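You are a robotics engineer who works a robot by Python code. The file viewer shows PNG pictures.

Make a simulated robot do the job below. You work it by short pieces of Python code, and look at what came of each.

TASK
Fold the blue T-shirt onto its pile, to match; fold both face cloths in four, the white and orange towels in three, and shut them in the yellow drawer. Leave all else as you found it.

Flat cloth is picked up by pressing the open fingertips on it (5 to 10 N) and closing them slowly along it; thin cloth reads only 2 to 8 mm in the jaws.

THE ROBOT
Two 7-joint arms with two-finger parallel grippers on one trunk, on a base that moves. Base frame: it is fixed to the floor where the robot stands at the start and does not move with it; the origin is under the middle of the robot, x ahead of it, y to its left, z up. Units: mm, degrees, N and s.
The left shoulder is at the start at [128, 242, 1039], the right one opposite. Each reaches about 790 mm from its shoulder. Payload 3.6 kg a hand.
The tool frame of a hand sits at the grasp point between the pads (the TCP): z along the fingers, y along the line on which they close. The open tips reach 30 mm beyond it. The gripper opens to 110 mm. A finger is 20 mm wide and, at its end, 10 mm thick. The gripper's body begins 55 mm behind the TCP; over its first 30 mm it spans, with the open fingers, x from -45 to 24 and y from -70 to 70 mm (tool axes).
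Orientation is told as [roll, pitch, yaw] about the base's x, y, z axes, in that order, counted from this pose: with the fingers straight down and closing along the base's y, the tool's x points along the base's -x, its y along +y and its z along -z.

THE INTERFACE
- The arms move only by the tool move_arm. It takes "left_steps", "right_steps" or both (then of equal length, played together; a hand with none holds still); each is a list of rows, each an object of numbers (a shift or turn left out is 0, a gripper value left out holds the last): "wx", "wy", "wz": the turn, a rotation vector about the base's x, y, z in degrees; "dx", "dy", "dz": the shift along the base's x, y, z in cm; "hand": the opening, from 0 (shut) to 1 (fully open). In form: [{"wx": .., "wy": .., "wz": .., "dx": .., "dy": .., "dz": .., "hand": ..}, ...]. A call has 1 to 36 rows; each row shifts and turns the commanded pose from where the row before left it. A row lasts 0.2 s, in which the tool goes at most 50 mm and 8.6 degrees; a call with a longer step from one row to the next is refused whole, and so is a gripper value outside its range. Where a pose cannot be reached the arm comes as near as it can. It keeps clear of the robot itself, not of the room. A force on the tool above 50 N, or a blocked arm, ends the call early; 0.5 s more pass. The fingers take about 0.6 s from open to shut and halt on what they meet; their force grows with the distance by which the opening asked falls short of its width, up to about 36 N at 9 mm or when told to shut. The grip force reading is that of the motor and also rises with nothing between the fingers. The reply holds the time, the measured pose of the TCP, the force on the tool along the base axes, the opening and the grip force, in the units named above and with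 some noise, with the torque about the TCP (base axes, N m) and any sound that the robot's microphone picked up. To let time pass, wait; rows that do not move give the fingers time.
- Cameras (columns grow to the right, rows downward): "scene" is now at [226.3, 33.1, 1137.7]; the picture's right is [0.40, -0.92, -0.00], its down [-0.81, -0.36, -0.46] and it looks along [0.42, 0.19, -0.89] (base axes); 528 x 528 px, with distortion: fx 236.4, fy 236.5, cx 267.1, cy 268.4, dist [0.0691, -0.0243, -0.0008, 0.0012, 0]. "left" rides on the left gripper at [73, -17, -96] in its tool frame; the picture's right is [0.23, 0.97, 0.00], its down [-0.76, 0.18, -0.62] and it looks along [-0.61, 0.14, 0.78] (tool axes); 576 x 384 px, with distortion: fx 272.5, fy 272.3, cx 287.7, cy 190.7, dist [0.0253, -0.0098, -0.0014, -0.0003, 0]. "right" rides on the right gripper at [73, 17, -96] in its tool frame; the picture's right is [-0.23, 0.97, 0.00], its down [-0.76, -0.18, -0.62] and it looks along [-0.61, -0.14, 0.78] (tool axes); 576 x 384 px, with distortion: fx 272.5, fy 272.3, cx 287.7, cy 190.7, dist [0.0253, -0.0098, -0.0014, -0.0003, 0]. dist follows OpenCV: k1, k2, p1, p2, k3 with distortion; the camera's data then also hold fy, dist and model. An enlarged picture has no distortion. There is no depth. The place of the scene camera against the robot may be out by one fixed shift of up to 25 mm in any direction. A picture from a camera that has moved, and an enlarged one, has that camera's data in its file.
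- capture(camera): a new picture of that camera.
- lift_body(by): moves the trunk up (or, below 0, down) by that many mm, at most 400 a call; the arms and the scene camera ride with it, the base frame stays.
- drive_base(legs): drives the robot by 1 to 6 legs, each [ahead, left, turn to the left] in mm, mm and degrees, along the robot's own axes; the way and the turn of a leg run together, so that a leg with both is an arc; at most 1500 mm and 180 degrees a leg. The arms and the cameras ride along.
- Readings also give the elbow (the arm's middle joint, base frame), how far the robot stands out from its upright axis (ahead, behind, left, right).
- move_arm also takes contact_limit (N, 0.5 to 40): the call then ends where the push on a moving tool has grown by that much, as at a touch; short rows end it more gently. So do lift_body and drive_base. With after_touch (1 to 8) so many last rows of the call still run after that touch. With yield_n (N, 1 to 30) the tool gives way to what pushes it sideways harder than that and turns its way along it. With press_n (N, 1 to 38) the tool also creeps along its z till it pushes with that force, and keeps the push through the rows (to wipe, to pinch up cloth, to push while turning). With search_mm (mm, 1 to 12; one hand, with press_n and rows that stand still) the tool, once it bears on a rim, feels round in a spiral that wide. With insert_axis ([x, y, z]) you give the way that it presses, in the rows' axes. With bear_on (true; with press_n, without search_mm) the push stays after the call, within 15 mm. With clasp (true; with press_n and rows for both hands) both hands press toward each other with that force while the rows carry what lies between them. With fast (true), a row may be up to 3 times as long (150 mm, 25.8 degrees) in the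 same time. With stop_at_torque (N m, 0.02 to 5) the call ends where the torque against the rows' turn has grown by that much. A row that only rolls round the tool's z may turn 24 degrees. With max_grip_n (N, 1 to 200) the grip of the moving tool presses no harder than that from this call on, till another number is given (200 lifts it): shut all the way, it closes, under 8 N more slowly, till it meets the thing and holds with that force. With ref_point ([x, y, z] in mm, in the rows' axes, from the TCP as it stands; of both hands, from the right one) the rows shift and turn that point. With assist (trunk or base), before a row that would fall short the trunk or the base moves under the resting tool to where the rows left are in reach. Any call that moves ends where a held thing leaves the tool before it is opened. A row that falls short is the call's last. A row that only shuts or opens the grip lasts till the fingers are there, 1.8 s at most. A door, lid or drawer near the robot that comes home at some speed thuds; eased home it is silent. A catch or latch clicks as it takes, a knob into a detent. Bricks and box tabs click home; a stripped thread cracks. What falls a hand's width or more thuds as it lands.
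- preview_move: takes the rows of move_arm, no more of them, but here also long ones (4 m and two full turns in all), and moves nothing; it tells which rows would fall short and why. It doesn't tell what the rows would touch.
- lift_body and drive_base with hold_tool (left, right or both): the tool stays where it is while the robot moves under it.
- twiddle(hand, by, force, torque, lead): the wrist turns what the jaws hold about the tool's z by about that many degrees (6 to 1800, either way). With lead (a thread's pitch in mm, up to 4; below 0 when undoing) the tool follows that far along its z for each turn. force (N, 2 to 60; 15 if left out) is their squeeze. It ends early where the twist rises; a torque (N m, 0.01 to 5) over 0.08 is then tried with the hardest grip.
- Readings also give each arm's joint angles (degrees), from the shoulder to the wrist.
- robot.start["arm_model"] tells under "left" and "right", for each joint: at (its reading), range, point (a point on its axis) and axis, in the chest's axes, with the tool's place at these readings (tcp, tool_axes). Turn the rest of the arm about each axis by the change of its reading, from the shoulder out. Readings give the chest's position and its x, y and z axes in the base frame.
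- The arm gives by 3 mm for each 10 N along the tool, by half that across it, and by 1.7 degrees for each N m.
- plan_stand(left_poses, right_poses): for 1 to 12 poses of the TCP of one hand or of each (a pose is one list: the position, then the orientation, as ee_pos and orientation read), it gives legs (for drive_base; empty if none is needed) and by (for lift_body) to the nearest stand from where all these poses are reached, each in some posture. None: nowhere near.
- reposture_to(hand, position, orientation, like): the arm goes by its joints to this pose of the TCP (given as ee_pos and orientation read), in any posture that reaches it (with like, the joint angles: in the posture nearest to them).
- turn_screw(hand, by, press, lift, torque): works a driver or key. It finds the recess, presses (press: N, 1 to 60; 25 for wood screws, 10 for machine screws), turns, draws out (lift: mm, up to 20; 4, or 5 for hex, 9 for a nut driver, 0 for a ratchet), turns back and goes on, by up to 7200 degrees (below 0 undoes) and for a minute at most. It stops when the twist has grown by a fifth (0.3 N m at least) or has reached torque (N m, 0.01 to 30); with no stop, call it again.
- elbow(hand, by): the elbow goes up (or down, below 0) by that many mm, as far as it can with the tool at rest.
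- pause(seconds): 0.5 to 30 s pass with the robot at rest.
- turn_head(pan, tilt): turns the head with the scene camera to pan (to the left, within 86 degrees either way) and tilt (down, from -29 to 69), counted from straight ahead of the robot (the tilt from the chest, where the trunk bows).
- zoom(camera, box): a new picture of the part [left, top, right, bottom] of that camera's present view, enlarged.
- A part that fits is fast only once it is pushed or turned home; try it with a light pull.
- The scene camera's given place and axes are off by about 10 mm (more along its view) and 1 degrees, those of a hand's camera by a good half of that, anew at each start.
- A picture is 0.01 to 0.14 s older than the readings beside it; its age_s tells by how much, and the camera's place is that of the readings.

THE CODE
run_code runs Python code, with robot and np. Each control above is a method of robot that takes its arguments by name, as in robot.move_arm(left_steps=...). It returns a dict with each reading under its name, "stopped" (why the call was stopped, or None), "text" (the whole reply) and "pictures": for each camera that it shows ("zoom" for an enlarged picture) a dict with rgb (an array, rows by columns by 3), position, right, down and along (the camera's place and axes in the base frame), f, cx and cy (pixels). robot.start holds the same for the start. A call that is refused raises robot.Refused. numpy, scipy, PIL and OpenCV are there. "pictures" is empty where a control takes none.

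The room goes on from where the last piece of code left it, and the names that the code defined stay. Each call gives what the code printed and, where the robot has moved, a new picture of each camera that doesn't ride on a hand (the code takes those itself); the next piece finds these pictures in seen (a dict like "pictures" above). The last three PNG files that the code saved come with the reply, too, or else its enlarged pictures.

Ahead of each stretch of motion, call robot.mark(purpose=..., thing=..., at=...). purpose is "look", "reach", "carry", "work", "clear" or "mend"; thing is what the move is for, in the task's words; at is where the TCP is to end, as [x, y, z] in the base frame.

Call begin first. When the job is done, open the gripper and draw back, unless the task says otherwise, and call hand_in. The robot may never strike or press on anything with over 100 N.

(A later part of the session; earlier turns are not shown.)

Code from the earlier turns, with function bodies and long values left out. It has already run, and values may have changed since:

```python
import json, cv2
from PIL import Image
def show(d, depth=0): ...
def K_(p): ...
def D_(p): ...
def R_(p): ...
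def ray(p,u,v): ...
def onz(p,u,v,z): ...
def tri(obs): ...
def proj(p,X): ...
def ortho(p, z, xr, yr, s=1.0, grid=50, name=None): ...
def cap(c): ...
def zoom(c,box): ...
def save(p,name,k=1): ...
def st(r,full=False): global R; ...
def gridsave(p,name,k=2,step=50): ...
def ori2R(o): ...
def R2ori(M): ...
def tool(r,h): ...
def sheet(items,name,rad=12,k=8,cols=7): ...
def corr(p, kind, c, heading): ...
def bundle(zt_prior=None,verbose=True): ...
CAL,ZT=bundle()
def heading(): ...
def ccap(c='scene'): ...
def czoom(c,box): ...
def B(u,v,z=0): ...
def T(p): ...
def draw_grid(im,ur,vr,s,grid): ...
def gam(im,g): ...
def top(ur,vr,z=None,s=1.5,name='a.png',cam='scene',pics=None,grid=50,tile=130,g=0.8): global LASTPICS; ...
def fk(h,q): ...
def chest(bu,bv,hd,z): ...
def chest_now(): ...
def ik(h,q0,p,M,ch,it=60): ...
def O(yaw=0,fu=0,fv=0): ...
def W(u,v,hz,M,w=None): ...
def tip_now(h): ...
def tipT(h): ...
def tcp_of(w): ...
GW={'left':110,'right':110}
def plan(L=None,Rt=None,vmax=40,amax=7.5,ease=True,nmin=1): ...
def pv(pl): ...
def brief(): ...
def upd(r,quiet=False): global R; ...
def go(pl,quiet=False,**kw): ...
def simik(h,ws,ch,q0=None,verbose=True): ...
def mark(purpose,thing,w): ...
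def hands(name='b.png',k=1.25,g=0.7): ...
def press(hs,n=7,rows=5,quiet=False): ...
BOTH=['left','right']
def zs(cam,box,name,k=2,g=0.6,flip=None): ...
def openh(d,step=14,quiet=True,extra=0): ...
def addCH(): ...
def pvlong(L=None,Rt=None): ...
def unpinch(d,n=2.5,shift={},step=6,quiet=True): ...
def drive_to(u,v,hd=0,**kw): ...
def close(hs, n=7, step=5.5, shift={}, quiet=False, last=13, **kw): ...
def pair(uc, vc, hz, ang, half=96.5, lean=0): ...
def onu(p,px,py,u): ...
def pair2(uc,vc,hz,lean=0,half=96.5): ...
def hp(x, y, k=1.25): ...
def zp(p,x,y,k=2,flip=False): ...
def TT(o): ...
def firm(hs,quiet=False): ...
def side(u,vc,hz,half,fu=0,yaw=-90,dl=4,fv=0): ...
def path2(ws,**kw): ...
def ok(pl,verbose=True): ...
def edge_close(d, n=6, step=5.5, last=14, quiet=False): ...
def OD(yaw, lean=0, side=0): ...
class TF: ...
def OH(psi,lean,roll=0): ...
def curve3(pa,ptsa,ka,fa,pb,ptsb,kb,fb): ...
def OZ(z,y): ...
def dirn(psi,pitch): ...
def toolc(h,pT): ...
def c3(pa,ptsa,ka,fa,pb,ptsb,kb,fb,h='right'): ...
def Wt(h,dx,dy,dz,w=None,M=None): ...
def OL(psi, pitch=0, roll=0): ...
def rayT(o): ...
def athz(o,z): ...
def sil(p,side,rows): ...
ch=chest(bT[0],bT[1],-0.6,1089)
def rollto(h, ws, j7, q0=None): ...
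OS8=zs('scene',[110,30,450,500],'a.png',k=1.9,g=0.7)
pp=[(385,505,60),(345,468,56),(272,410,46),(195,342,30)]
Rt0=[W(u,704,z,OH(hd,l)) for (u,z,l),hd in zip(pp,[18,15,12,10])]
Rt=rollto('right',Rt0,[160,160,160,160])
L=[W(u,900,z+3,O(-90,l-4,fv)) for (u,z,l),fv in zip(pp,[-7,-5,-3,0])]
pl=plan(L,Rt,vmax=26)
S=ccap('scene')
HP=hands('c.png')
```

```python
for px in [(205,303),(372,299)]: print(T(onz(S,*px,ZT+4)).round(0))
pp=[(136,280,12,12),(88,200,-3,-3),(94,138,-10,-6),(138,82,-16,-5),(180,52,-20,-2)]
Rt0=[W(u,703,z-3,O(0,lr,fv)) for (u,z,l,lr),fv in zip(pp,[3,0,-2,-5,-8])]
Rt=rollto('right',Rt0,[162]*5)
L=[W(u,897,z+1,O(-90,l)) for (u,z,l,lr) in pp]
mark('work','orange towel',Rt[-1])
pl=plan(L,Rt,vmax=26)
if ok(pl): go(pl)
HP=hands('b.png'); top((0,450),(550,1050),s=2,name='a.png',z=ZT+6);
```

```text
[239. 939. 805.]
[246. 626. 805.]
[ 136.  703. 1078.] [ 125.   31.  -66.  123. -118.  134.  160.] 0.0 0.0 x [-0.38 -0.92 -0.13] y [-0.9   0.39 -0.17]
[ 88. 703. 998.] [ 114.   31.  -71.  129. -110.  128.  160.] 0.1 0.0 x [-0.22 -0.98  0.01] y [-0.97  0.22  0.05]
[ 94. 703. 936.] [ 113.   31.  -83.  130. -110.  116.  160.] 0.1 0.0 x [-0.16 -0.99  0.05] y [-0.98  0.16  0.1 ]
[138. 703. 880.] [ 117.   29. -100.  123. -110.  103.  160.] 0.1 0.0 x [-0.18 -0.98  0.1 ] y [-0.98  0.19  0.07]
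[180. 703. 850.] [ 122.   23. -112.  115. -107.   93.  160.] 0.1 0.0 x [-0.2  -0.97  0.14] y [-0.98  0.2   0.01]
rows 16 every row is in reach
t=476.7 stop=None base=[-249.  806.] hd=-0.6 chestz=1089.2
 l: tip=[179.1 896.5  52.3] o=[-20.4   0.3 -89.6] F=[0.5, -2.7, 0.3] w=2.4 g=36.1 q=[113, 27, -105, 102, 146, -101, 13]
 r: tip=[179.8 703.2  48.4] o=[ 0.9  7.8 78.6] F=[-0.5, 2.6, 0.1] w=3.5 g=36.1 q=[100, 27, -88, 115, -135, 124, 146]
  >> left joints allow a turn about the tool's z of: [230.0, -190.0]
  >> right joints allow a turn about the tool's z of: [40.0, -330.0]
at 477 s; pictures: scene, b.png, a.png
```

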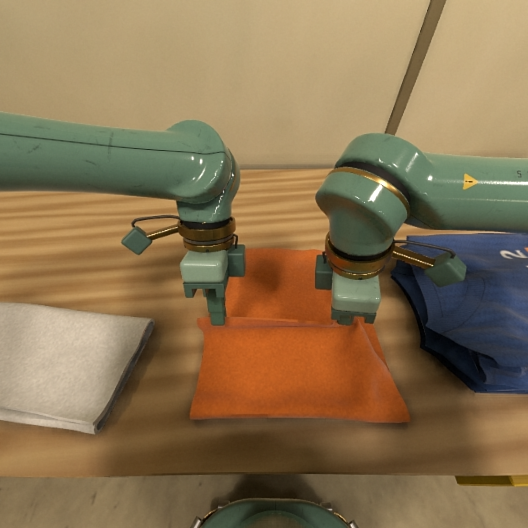

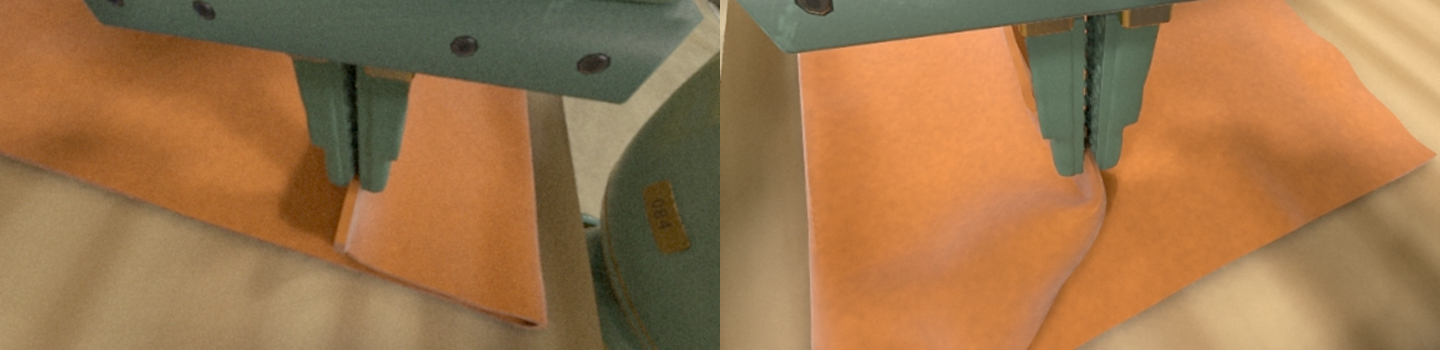

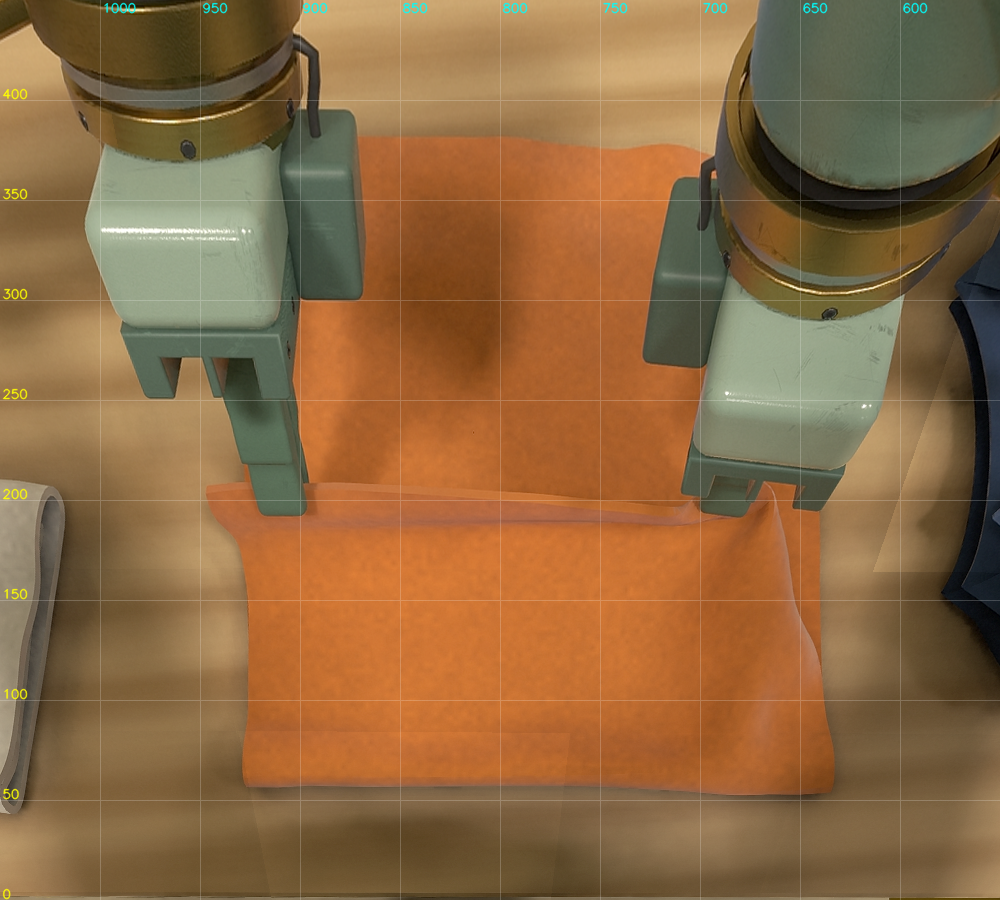

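```python
zs('scene',[310,270,420,430],'a.png',k=1.6,g=0.7); zs('right',[170,0,420,200],'b.png',k=1.6,g=0.8)
top((40,440),(560,800),s=2.2,name='c.png',z=ZT+2,pics=[HP[1]]);
```

```text
at 477 s; pictures: a.png, b.png, c.png
```

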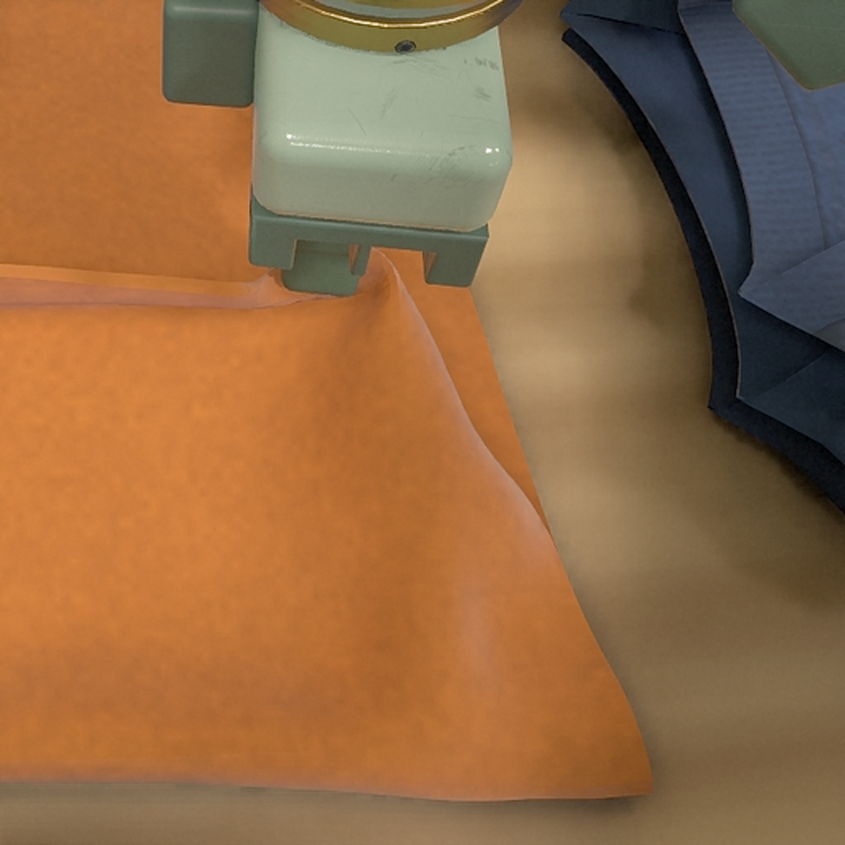

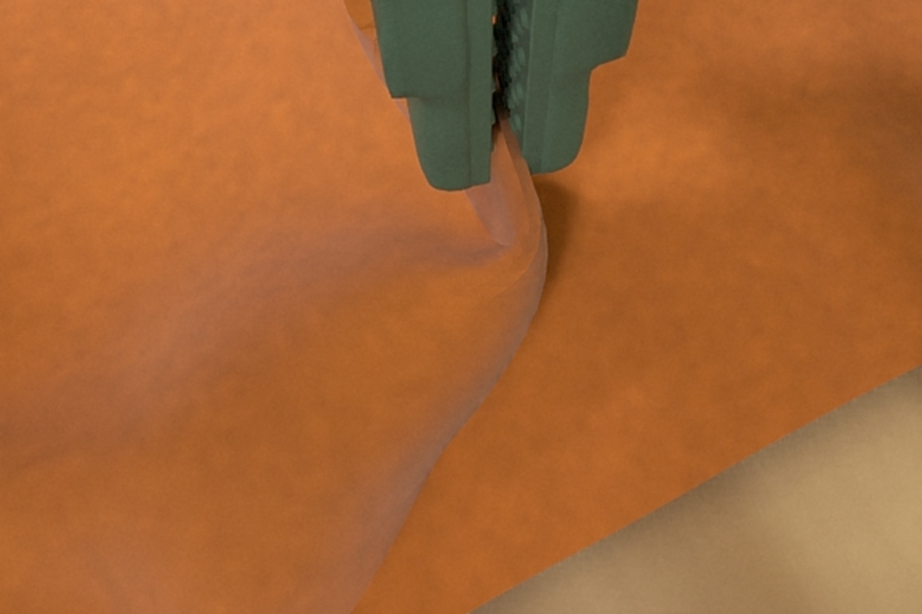

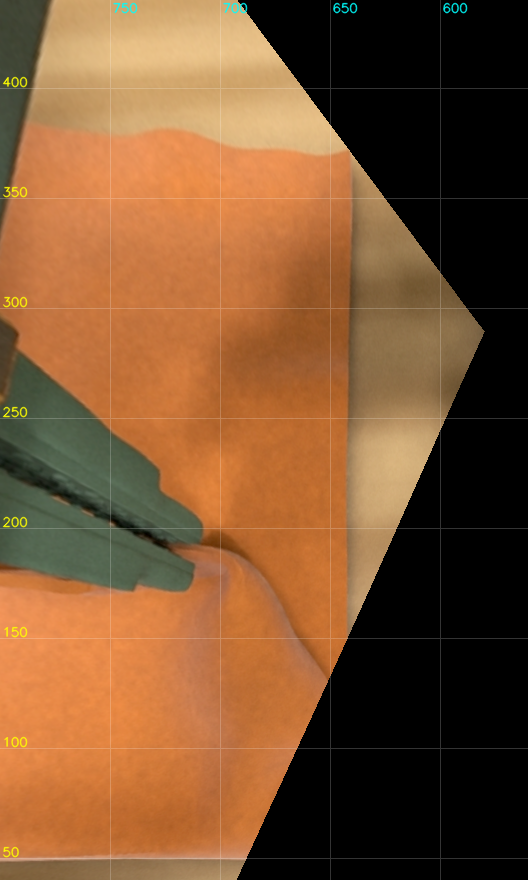

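```python
Mr=O(60,3,-16)
L=[W(188,895,42,O(-90,-22))]; Rt=[W(184,703,64,Mr)]
mark('work','orange towel',Rt[-1])
pl=plan(L,Rt,vmax=12)
if ok(pl):
    go(pl,quiet=True)
    mark('clear','orange towel',Rt[-1])
    upd(robot.move_arm(right_steps=[{'hand':40/110},{'dz':0}])); GW['right']=40
HP=hands('b.png'); top((0,450),(550,1050),s=2,name='a.png',z=ZT+6);
```

```text
rows 4 every row is in reach
t=479.1 stop=None base=[-249.  806.] hd=-0.6 chestz=1089.2
 l: tip=[188.4 895.9  43.2] o=[-21.9   0.2 -90.1] F=[0.2, -0.3, 0.4] w=2.4 g=36.1 q=[111, 26, -105, 98, 147, -102, 11]
 r: tip=[184.8 703.2  64.6] o=[-10.9  12.5  58.7] F=[-0.2, 0.1, 0.4] w=40.6 g=0.1 q=[104, 21, -91, 114, -142, 133, 163]
  >> right joints allow a turn about the tool's z of: [20.0, -350.0]
at 479 s; pictures: scene, b.png, a.png
```

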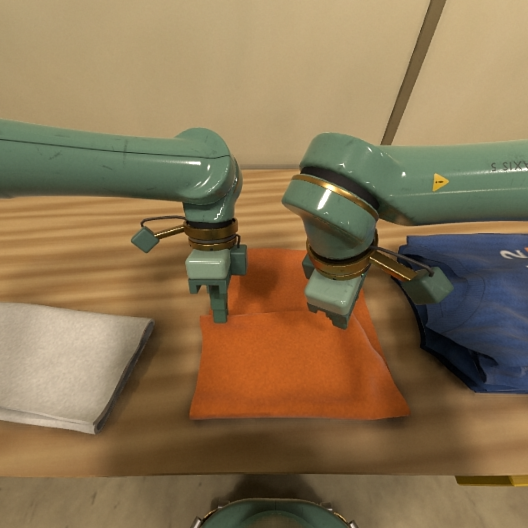

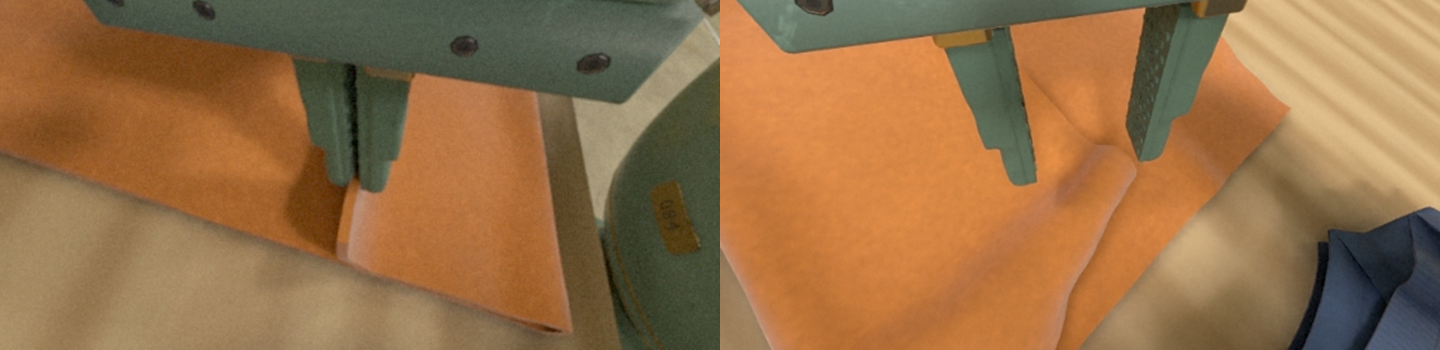

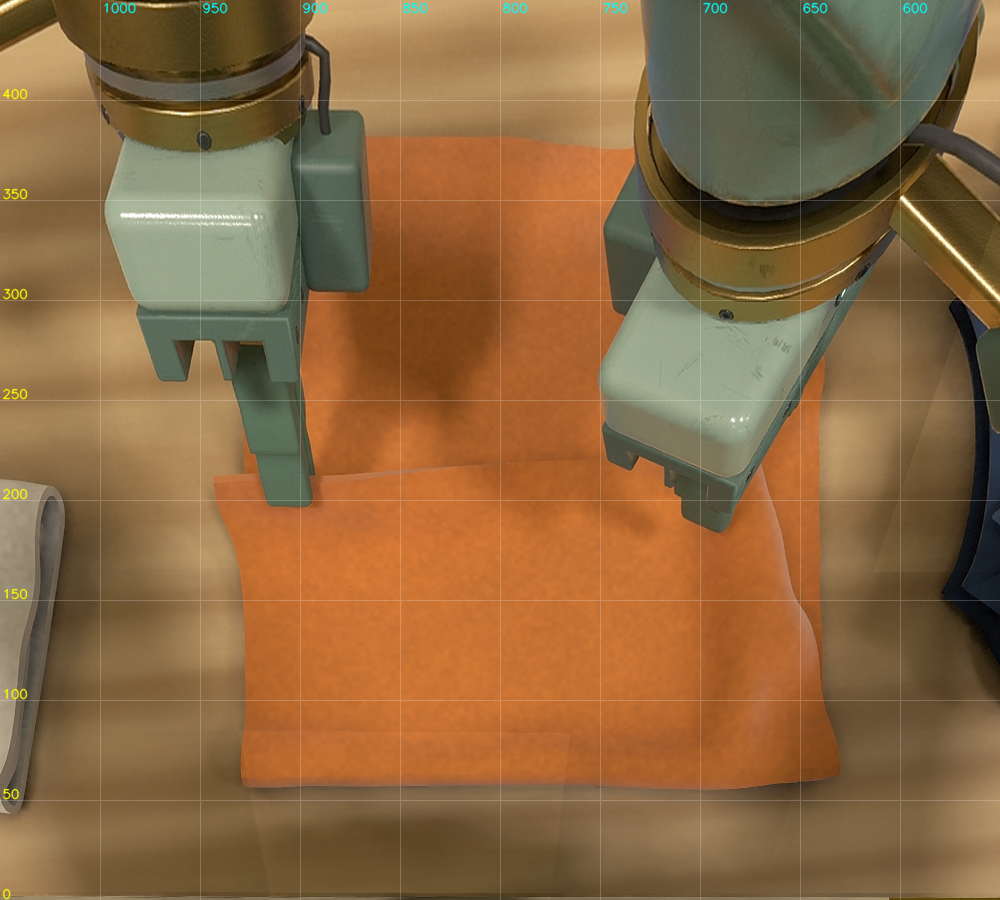

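```python
Rt=[W(215,700,72,O(110,-6,-10)),W(250,700,68,O(175,-18,0),30)]
mark('mend','orange towel',Rt[-1])
pl=plan(None,Rt,vmax=30,amax=8.2)
if ok(pl): go(pl)
HP=hands('b.png'); OR9=zs('right',[150,20,450,220],'a.png',k=1.8,g=0.7)
```

```text
rows 16 every row is in reach
t=482.9 stop=None base=[-249.  806.] hd=-0.6 chestz=1089.2
 l: tip=[188.4 895.8  43.2] o=[-21.9   0.1 -90.1] F=[0.4, -0.2, 0.4] w=2.4 g=35.9 q=[111, 26, -105, 98, 147, -102, 11]
 r: tip=[249.4 699.7  67.8] o=[  1.4 -17.8 174.6] F=[-0.1, -0.6, -0.2] w=30.4 g=0.1 q=[109, 23, -98, 86, -107, 114, 28]
  >> right joints allow a turn about the tool's z of: [170.0, -200.0]
at 483 s; pictures: scene, b.png, a.png
```

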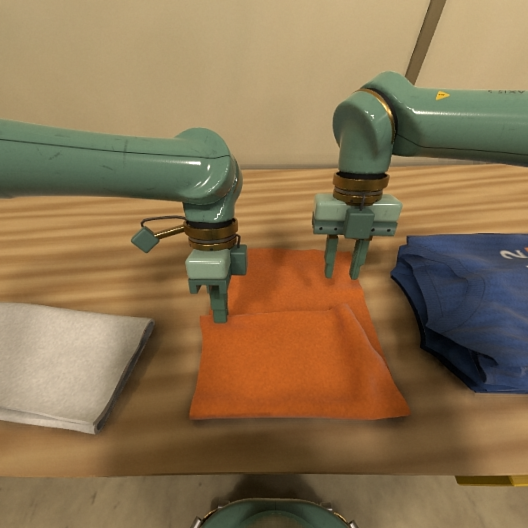

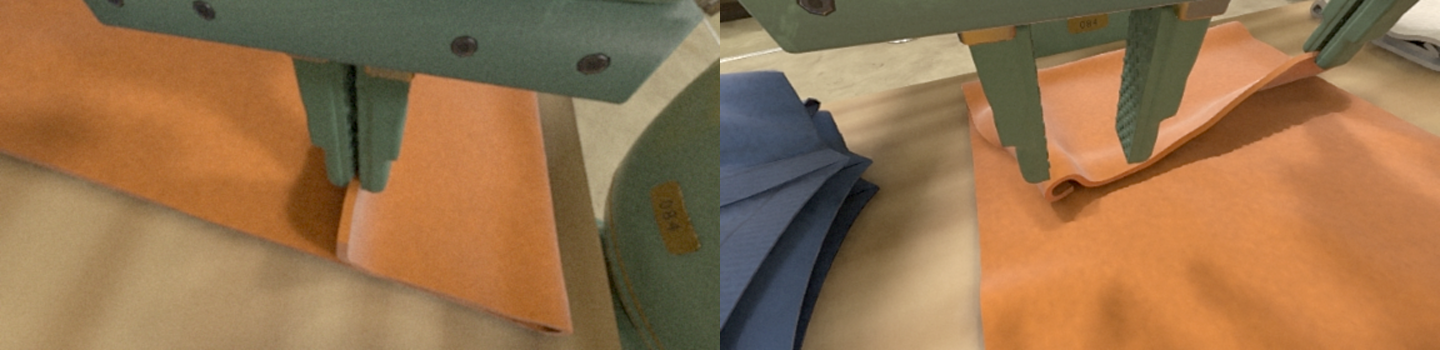

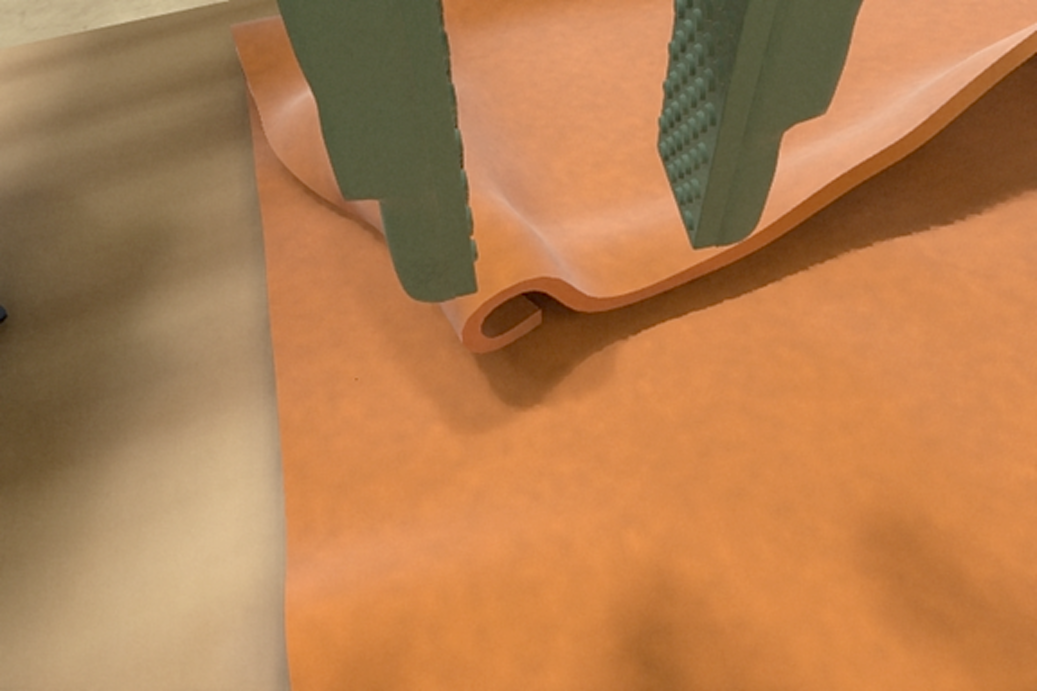

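```python
OS9=zs('scene',[280,280,400,360],'a.png',k=1.9,g=0.6)
```

```text
at 483 s; pictures: a.png
```

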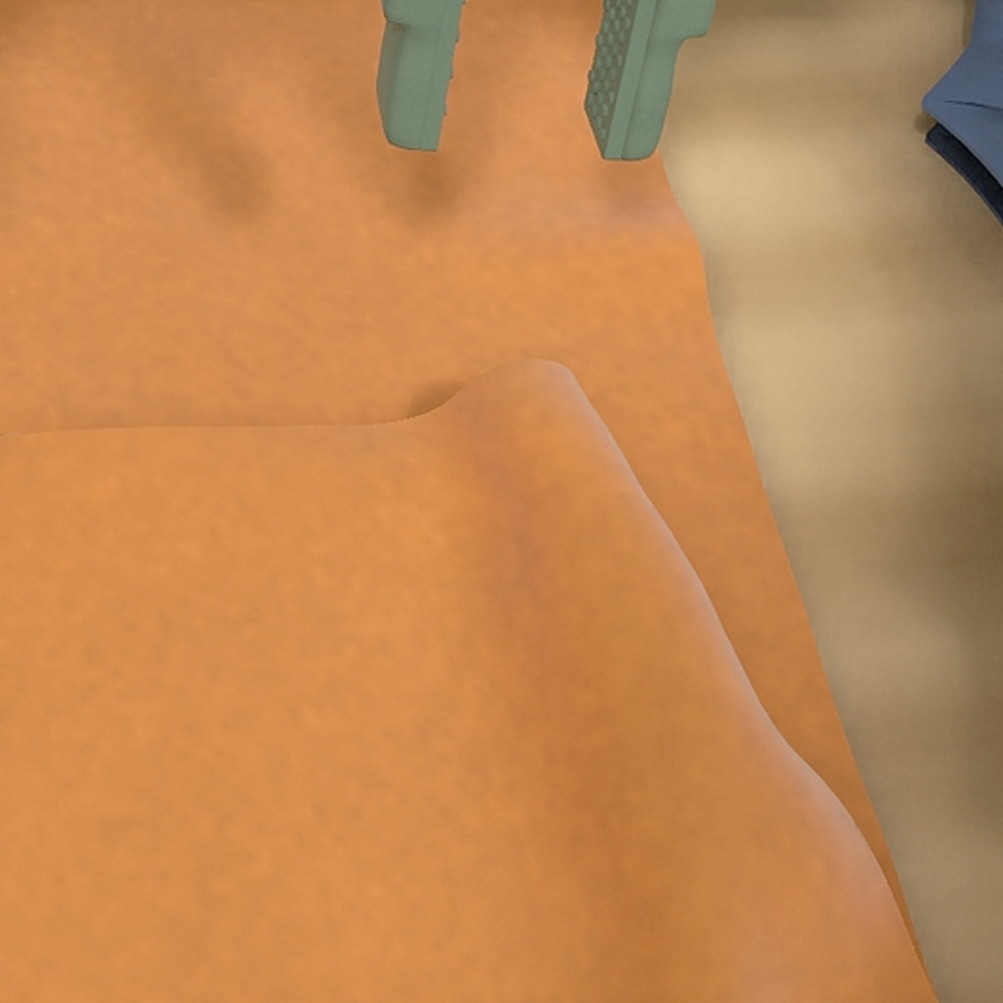

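```python
c3(OR9,[(470,318),(540,277),(600,297),(680,273),(780,218),(860,165)],1.8,True,OS9,[(575,375),(540,359),(480,380),(430,412),(380,424),(200,427),(0,433)],1.9,False)
print(T(onz(*zp(OR9,543,315,1.8,True),ZT+18)).round(0))
```

```text
(470, 318) (array([221., 684.,  26.]), [0.0, 0.0]) [-12.7  17.1  48.4]
(540, 277) (array([219., 699.,  29.]), [0.0, 0.0]) [-16.9   2.4  46.2]
(600, 297) (array([217., 711.,  16.]), [0.0, 0.0]) [-15.9  -9.7  59.3]
(680, 273) (array([215., 730.,  15.]), [0.1, 0.1]) [-19.2 -28.5  60.9]
(780, 218) (array([212., 755.,  19.]), [0.1, 0.1]) [-25.4 -53.   58.1]
(860, 165) (array([209., 777.,  25.]), [0.2, 0.2]) [-32.1 -74.5  53.4]
[219. 698. 819.]
at 483 s; pictures: none, as the robot has not moved
```

```python
Ms=O(-90,-48,0)
Rt=[W(252,728,50,O(-135,-33,0),26),W(232,750,23,Ms,24),W(197,750,22,Ms,24)]
L=[W(184,895,52,O(-90,-22)),W(180,895,60,O(-90,-21)),W(180,895,60,O(-90,-21))]
mark('mend','orange towel',Rt[-1])
pl=plan(L,Rt,vmax=22,amax=8.2)
simik('right',Rt+[W(196,690,38,Ms),W(198,635,34,Ms)],ch)
if ok(pl): go(pl)
HP=hands('b.png'); OS9=zs('scene',[260,270,420,390],'a.png',k=1.7,g=0.6)
```

```text
r [252. 728. 851.] err 0.0 0.0 q [ 109.   10. -109.   63.  -94.  121.  -38.] elb [ 169.  531. 1099.] d 542.0
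r [232. 750. 824.] err 0.0 0.0 q [ 102.   -1. -118.   43.  -92.  138. -103.] elb [ 169.  594. 1060.] d 580.0
r [197. 750. 823.] err 0.0 0.0 q [ 102.    6. -111.   60.  -90.  128.  -86.] elb [ 170.  552. 1061.] d 548.0
r [196. 690. 839.] err 0.0 0.0 q [ 106.   16. -112.   69.  -91.  128.  -88.] elb [ 164.  498. 1080.] d 527.0
r [198. 635. 835.] err 0.0 0.0 q [ 107.   23. -115.   72.  -93.  130.  -94.] elb [ 154.  461. 1085.] d 519.0
rows 15 every row is in reach
t=486.3 stop=None base=[-249.  806.] hd=-0.6 chestz=1089.2
 l: tip=[179.9 895.6  59.7] o=[-21.2  -0.1 -90.1] F=[0.1, 0.0, 0.2] w=2.4 g=36.4 q=[113, 27, -104, 102, 148, -102, 13]
 r: tip=[197.3 750.2  22.1] o=[-47.8  -0.  -90. ] F=[0.3, -1.0, -0.7] w=23.4 g=0.1 q=[102, 6, -110, 60, -92, 129, -87]
  >> left joints allow a turn about the tool's z of: [230.0, -190.0]
  >> right joints allow a turn about the tool's z of: [260.0, -80.0]
at 486 s; pictures: scene, b.png, a.png
```

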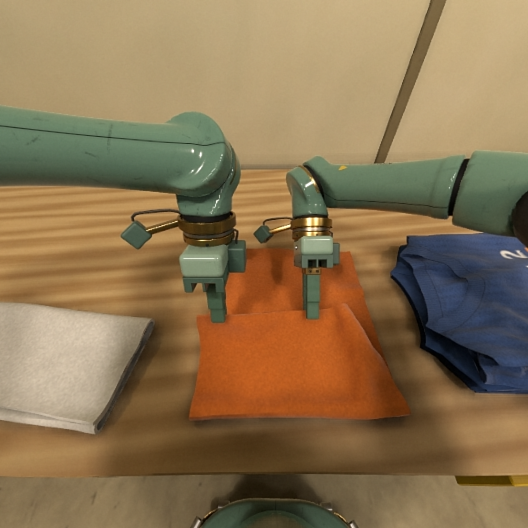

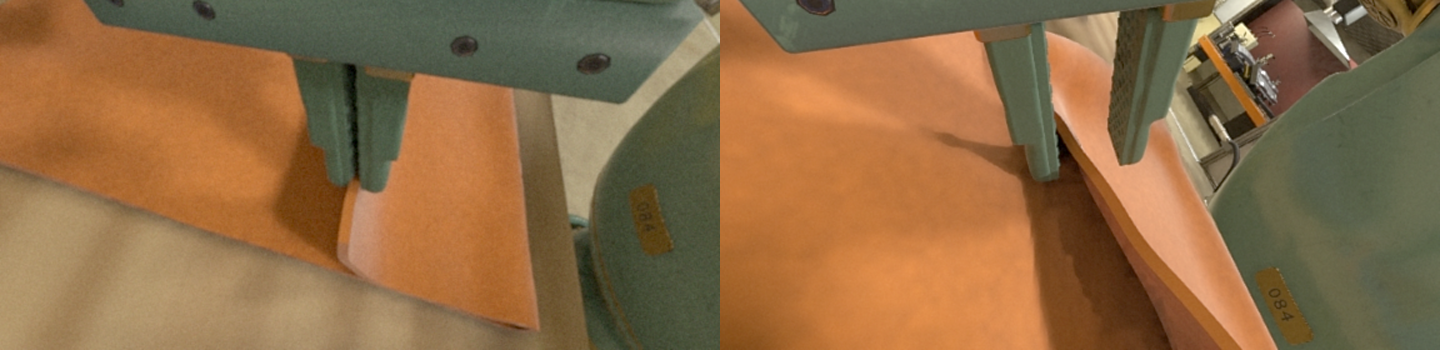

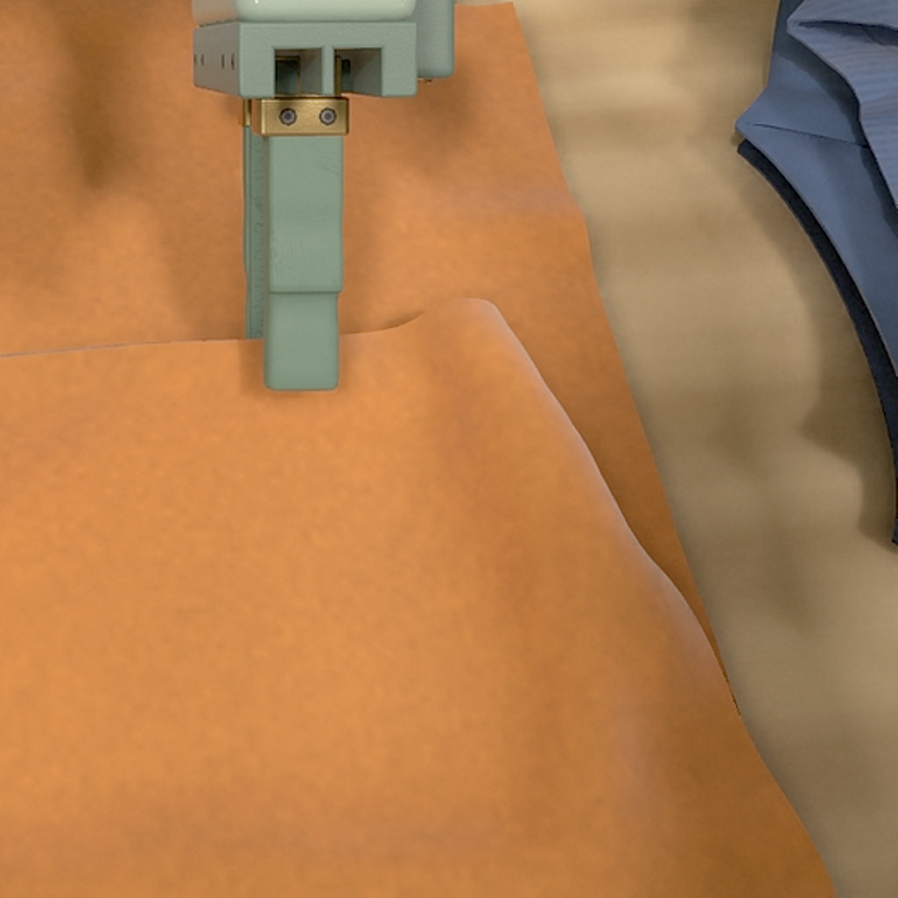

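```python
Rt=[W(185,746,25,Ms,20),W(184,725,34,Ms,14),W(187,690,38,Ms,14),W(189,658,36,Ms,14)]
mark('mend','orange towel',Rt[-1])
pl=plan(None,Rt,vmax=11)
if ok(pl): go(pl)
HP=hands('b.png'); OS9=zs('scene',[260,270,420,430],'a.png',k=1.7,g=0.6)
```

```text
rows 11 every row is in reach
t=488.9 stop=None base=[-249.  806.] hd=-0.6 chestz=1089.2
 l: tip=[179.9 895.4  59.6] o=[-21.2  -0.1 -90.1] F=[0.4, 0.1, 0.4] w=2.4 g=36.2 q=[113, 27, -104, 102, 148, -102, 13]
 r: tip=[189.2 657.1  36.2] o=[-48.3   0.  -90. ] F=[0.5, -1.1, -1.0] w=13.6 g=0.0 q=[106, 21, -112, 73, -93, 129, -90]
  >> right joints allow a turn about the tool's z of: [270.0, -80.0]
at 489 s; pictures: scene, b.png, a.png
```

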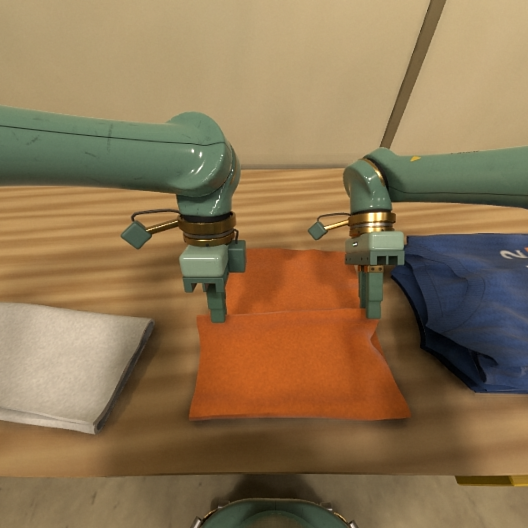

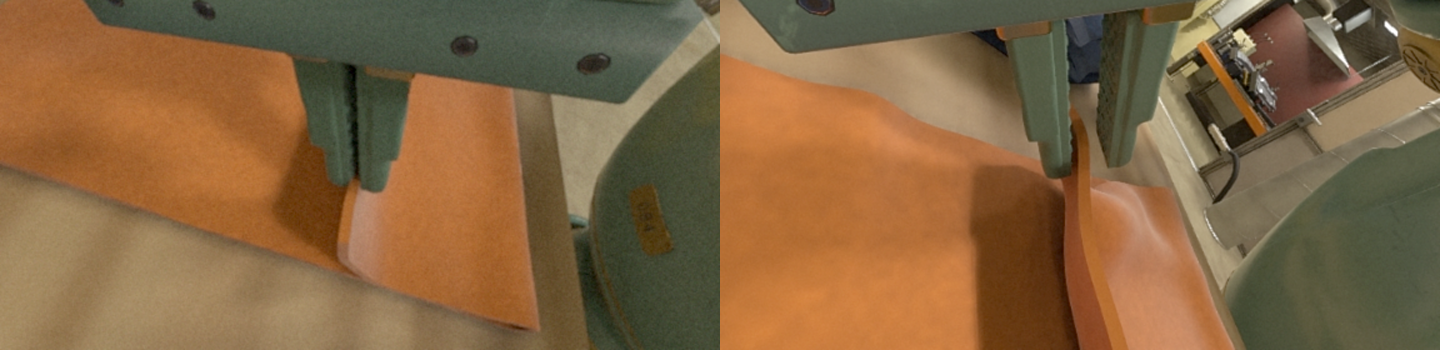

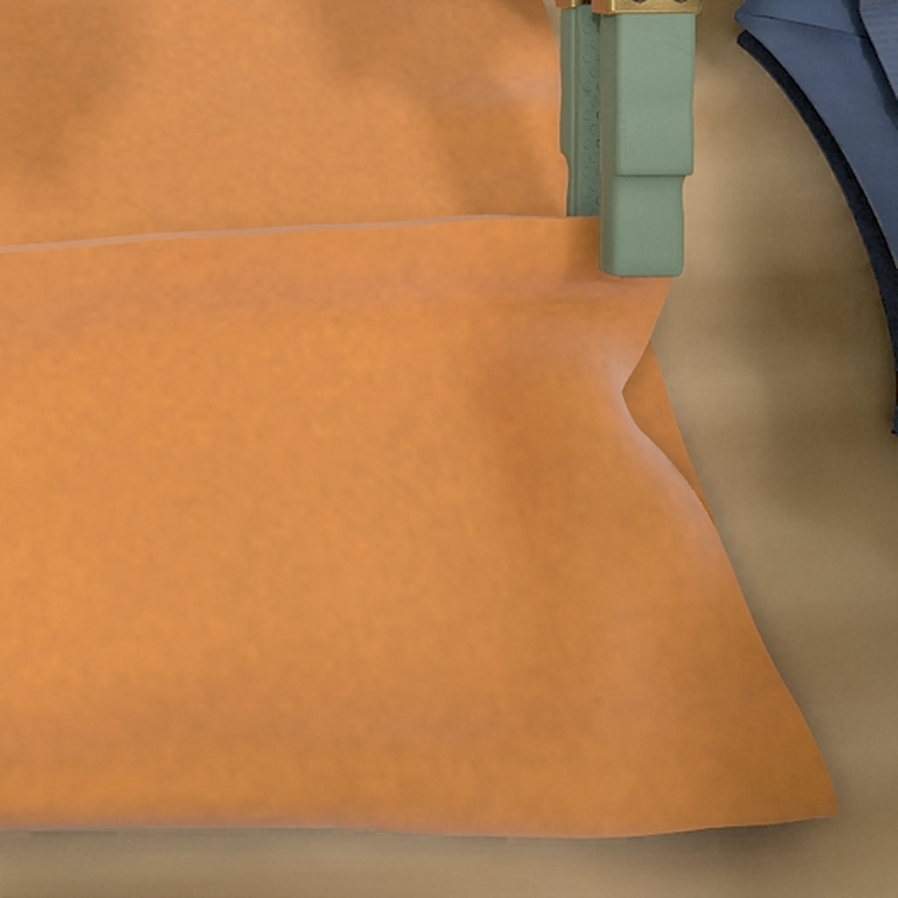

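```python
mark('mend','orange towel',W(176,661,72,Ms))
go(plan(None,[W(187,662,36,Ms)],vmax=8),quiet=True)
upd(robot.move_arm(right_steps=[{'hand':0.0}]*2),True); GW['right']=0; firm(['right'],True)
go(plan([W(176,895,72,O(-90,-24))],[W(182,660,72,O(-90,-42))],vmax=12))
HP=hands('b.png'); OS9=zs('scene',[260,270,420,430],'a.png',k=1.5,g=0.6)
```

```text
t=492.0 stop=None base=[-249.  806.] hd=-0.6 chestz=1089.2
 l: tip=[176.3 895.1  71.9] o=[-23.8  -0.1 -90.1] F=[0.3, -0.2, 0.3] w=2.4 g=36.0 q=[114, 26, -104, 100, 153, -104, 12]
 r: tip=[182.6 660.4  71.8] o=[-42.   -0.1 -90. ] F=[0.0, -1.2, -0.8] w=2.8 g=35.8 q=[110, 26, -108, 84, -93, 126, -80]
  >> left joints allow a turn about the tool's z of: [220.0, -180.0]
  >> right joints allow a turn about the tool's z of: [270.0, -90.0]
at 492 s; pictures: scene, b.png, a.png
```

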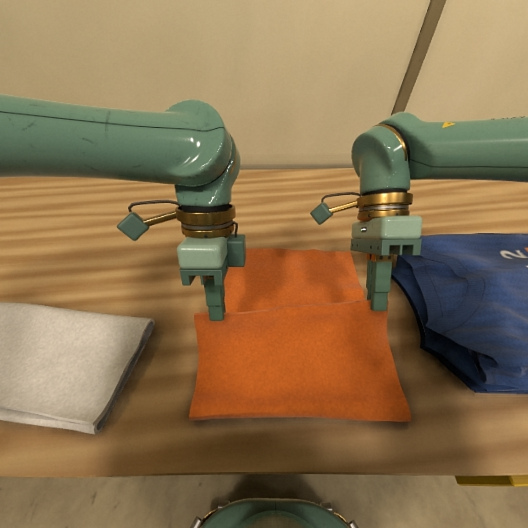

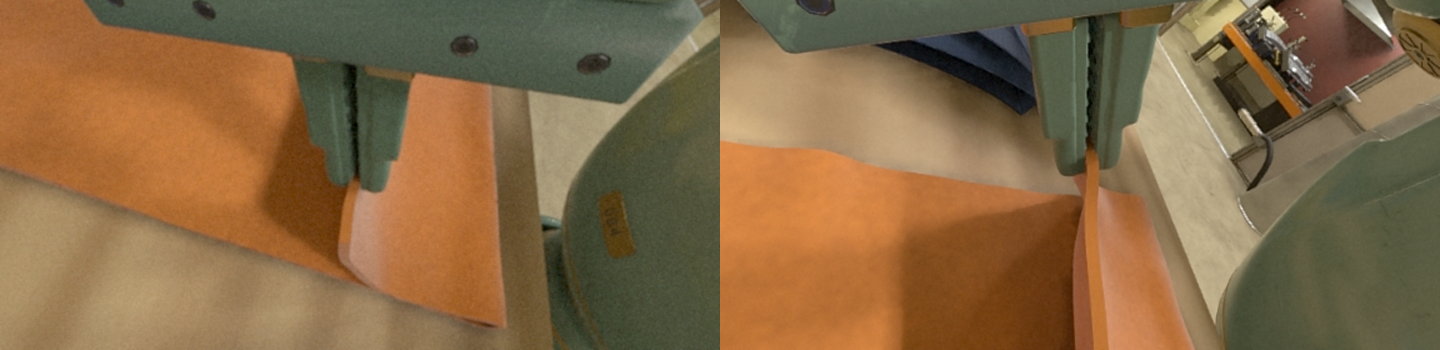

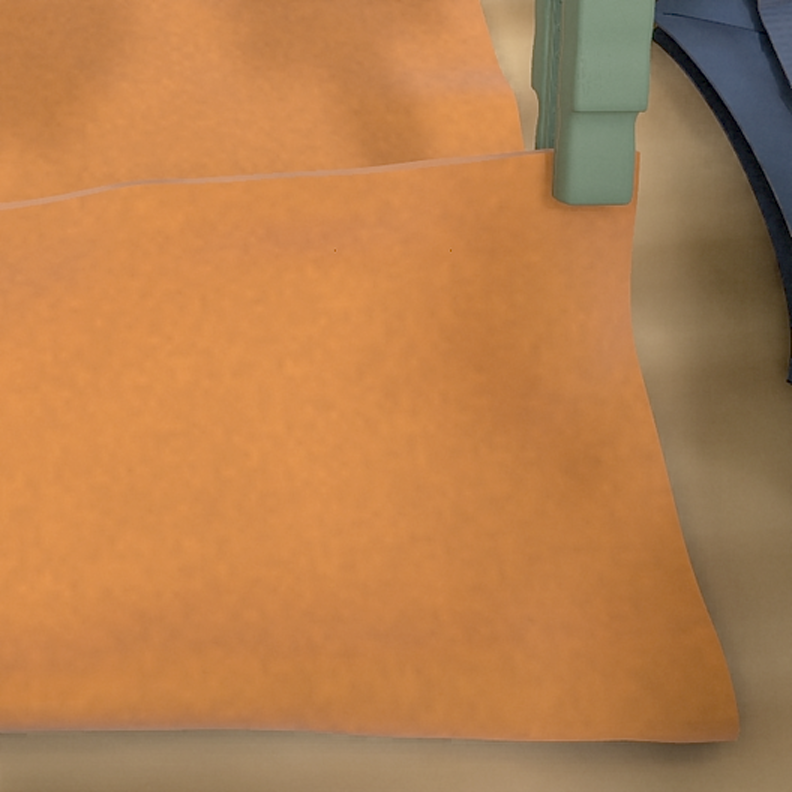

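```python
L=[W(189,893,44,O(-90,-28)),W(194,892,23,O(-90,-30))]; Rt=[W(189,657,40,O(-90,-36)),W(191,656,19,O(-90,-32))]
mark('work','orange towel',Rt[-1])
go(plan(L,Rt,vmax=16),quiet=True)
mark('clear','orange towel',W(230,660,24,O(-90,-20)))
GW['left']=3;GW['right']=3
go(plan([W(201,892,25,O(-90,-24),26)],[W(198,656,21,O(-90,-26),26)],vmax=3,ease=False),quiet=True)
F=TF((385,929),(372,641)); print(F.ang)
L=[W(235,892,29,O(-90,-18)),F.W(75,106,44,-10,38),F.W(17,108,32,-6,38)]
Rt=[W(232,660,24,O(-90,-19)),F.W(75,-110,40,-10,38),F.W(17,-108,27,-6,38)]
mark('reach','orange towel',Rt[-1])
pl=plan(L,Rt,vmax=32)
if ok(pl): go(pl)
HP=hands('b.png')
a=top((290,450),(820,980),s=4,name=None,z=ZT+4+4,pics=[HP[0]]); b=top((290,450),(600,760),s=4,name=None,z=ZT-2+4,pics=[HP[1]])
Image.fromarray(np.hstack([draw_grid(gam(a,.8),(290,450),(820,980),4,20),draw_grid(gam(b,.8),(290,450),(600,760),4,20)])).save('c.png')
top((0,450),(550,1050),s=2,name='a.png',z=ZT+6);
```

```text
-2.58451344596558
rows 7 every row is in reach
t=496.4 stop=None base=[-249.  806.] hd=-0.6 chestz=1089.1
 l: tip=[365.6 893.3  31.8] o=[ -6.2   0.  -92.4] F=[0.0, -0.1, 0.6] w=38.1 g=0.1 q=[105, 13, -99, 60, 133, -106, -12]
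 r: tip=[355.6 677.   27.1] o=[ -6.4   0.3 -92.6] F=[-0.5, -0.1, -0.3] w=38.1 g=0.1 q=[107, 18, -103, 65, -109, 102, -74]
  >> left joints allow a turn about the tool's z of: [180.0, -200.0]
  >> right joints allow a turn about the tool's z of: [260.0, -100.0]
at 496 s; pictures: scene, b.png, c.png, a.png
```

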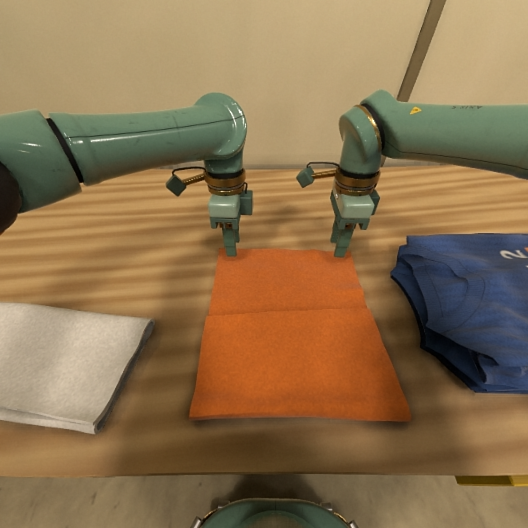

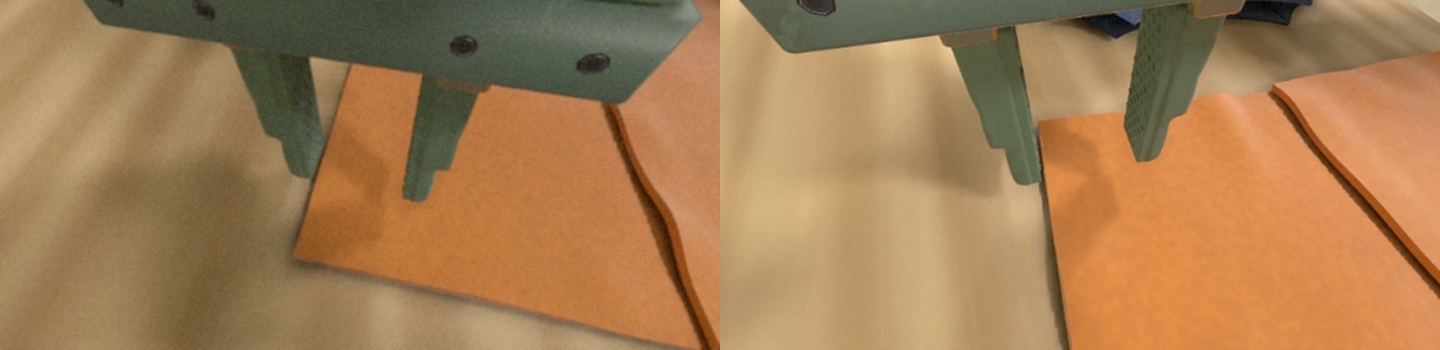

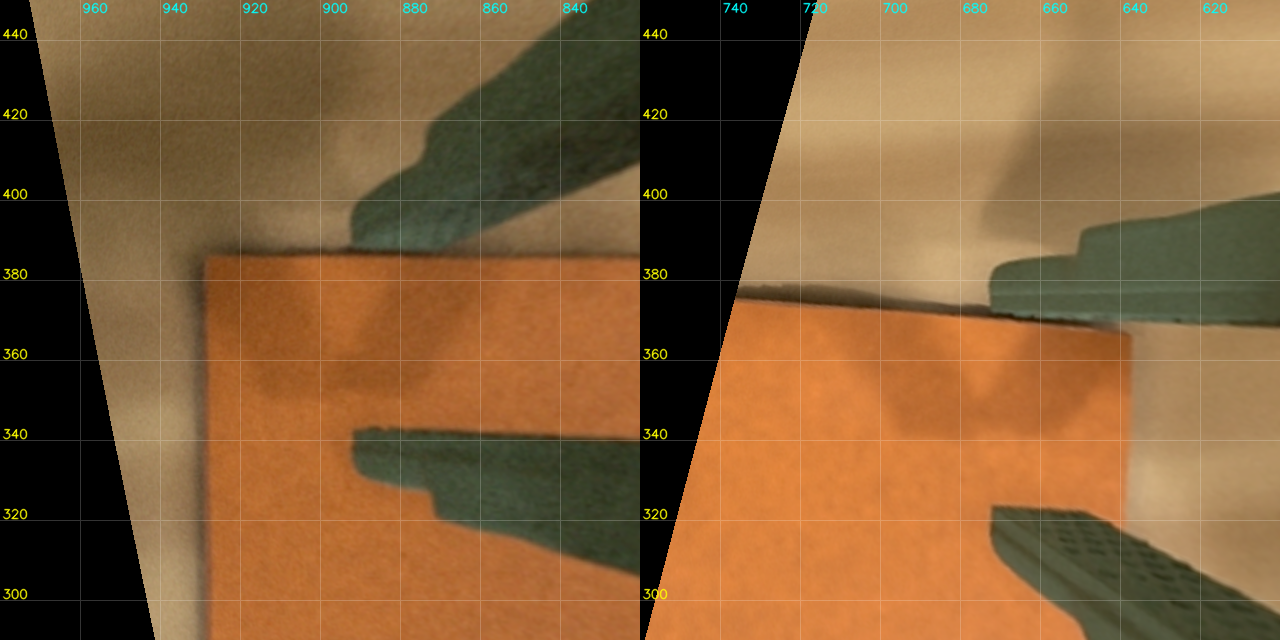

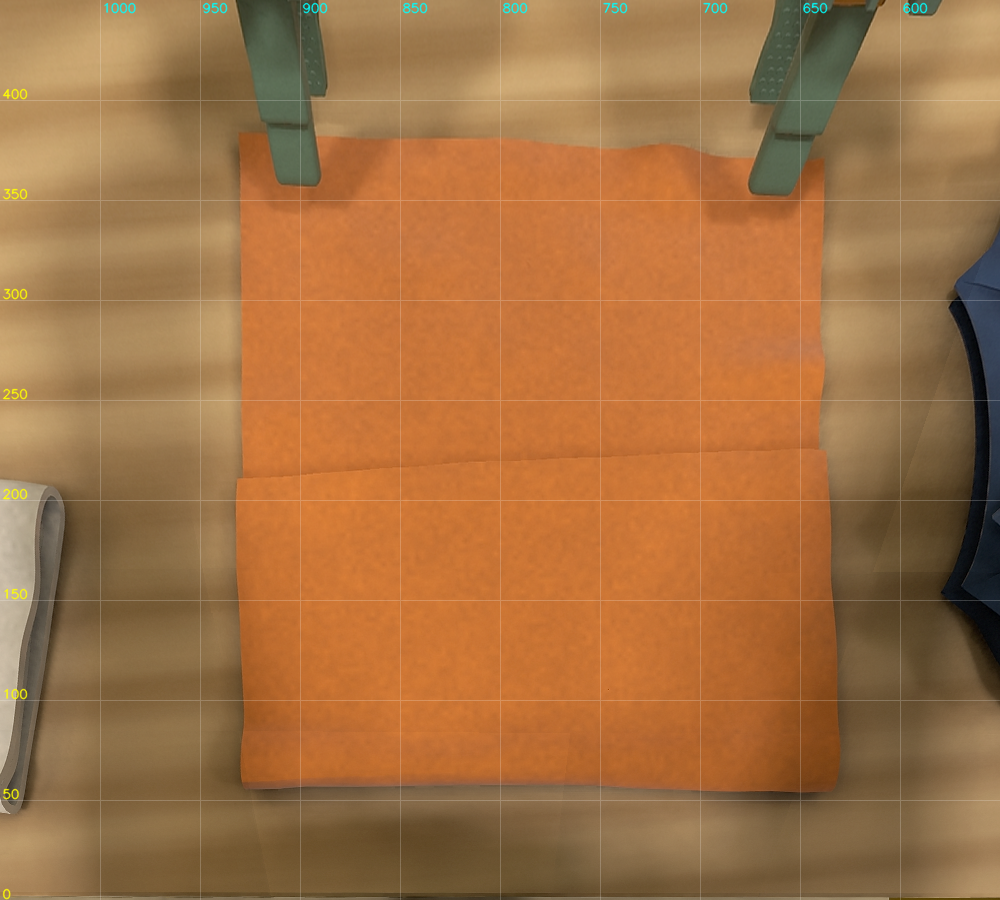

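```python
Ml=O(-90,-6); Mr=O(-94,-6)
L=[W(370.5,893,10,Ml)]; Rt=[W(355.5,677,5,Mr)]
mark('reach','orange towel',Rt[-1])
go(plan(L,Rt,vmax=14),quiet=True)
press(BOTH,6,4,quiet=True); print(tipT('left'),tipT('right'))
edge_close({'left':(-14,0,O(-90,-11)),'right':(-14,1,O(-94,-11))},6,last=13); firm(BOTH)
HP=hands('b.png'); zs('scene',[190,210,390,330],'a.png',k=1.6);
```

```text
[370.3 893.    7.1] [3.558e+02 6.772e+02 3.000e-01]
t=500.1 stop=None base=[-249.  806.] hd=-0.6 chestz=1089.4
 l: tip=[356.  893.8   6.8] o=[-11.1  -0.1 -89.9] F=[1.5, -0.6, 4.5] w=5.6 g=5.9 q=[102, 11, -99, 54, 136, -108, -11]
 r: tip=[3.414e+02 6.779e+02 2.000e-01] o=[-11.2  -0.9 -93.6] F=[1.2, -0.5, 5.1] w=4.2 g=36.3 q=[104, 16, -104, 62, -108, 103, -76]
  >> left joints allow a turn about the tool's z of: [180.0, -200.0]
  >> right joints allow a turn about the tool's z of: [260.0, -90.0]
t=502.1 stop=None base=[-249.  806.] hd=-0.6 chestz=1089.4
 l: tip=[356.2 893.9   7.3] o=[-11.3  -0.1 -89.8] F=[0.7, -0.3, 1.9] w=4.2 g=36.2 q=[102, 11, -99, 54, 136, -108, -11]
 r: tip=[3.414e+02 6.780e+02 2.000e-01] o=[-11.2  -0.8 -93.7] F=[0.3, -0.5, 5.4] w=4.2 g=36.1 q=[104, 16, -104, 62, -108, 103, -75]
  >> left joints allow a turn about the tool's z of: [180.0, -200.0]
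at 502 s; pictures: scene, b.png, a.png
```

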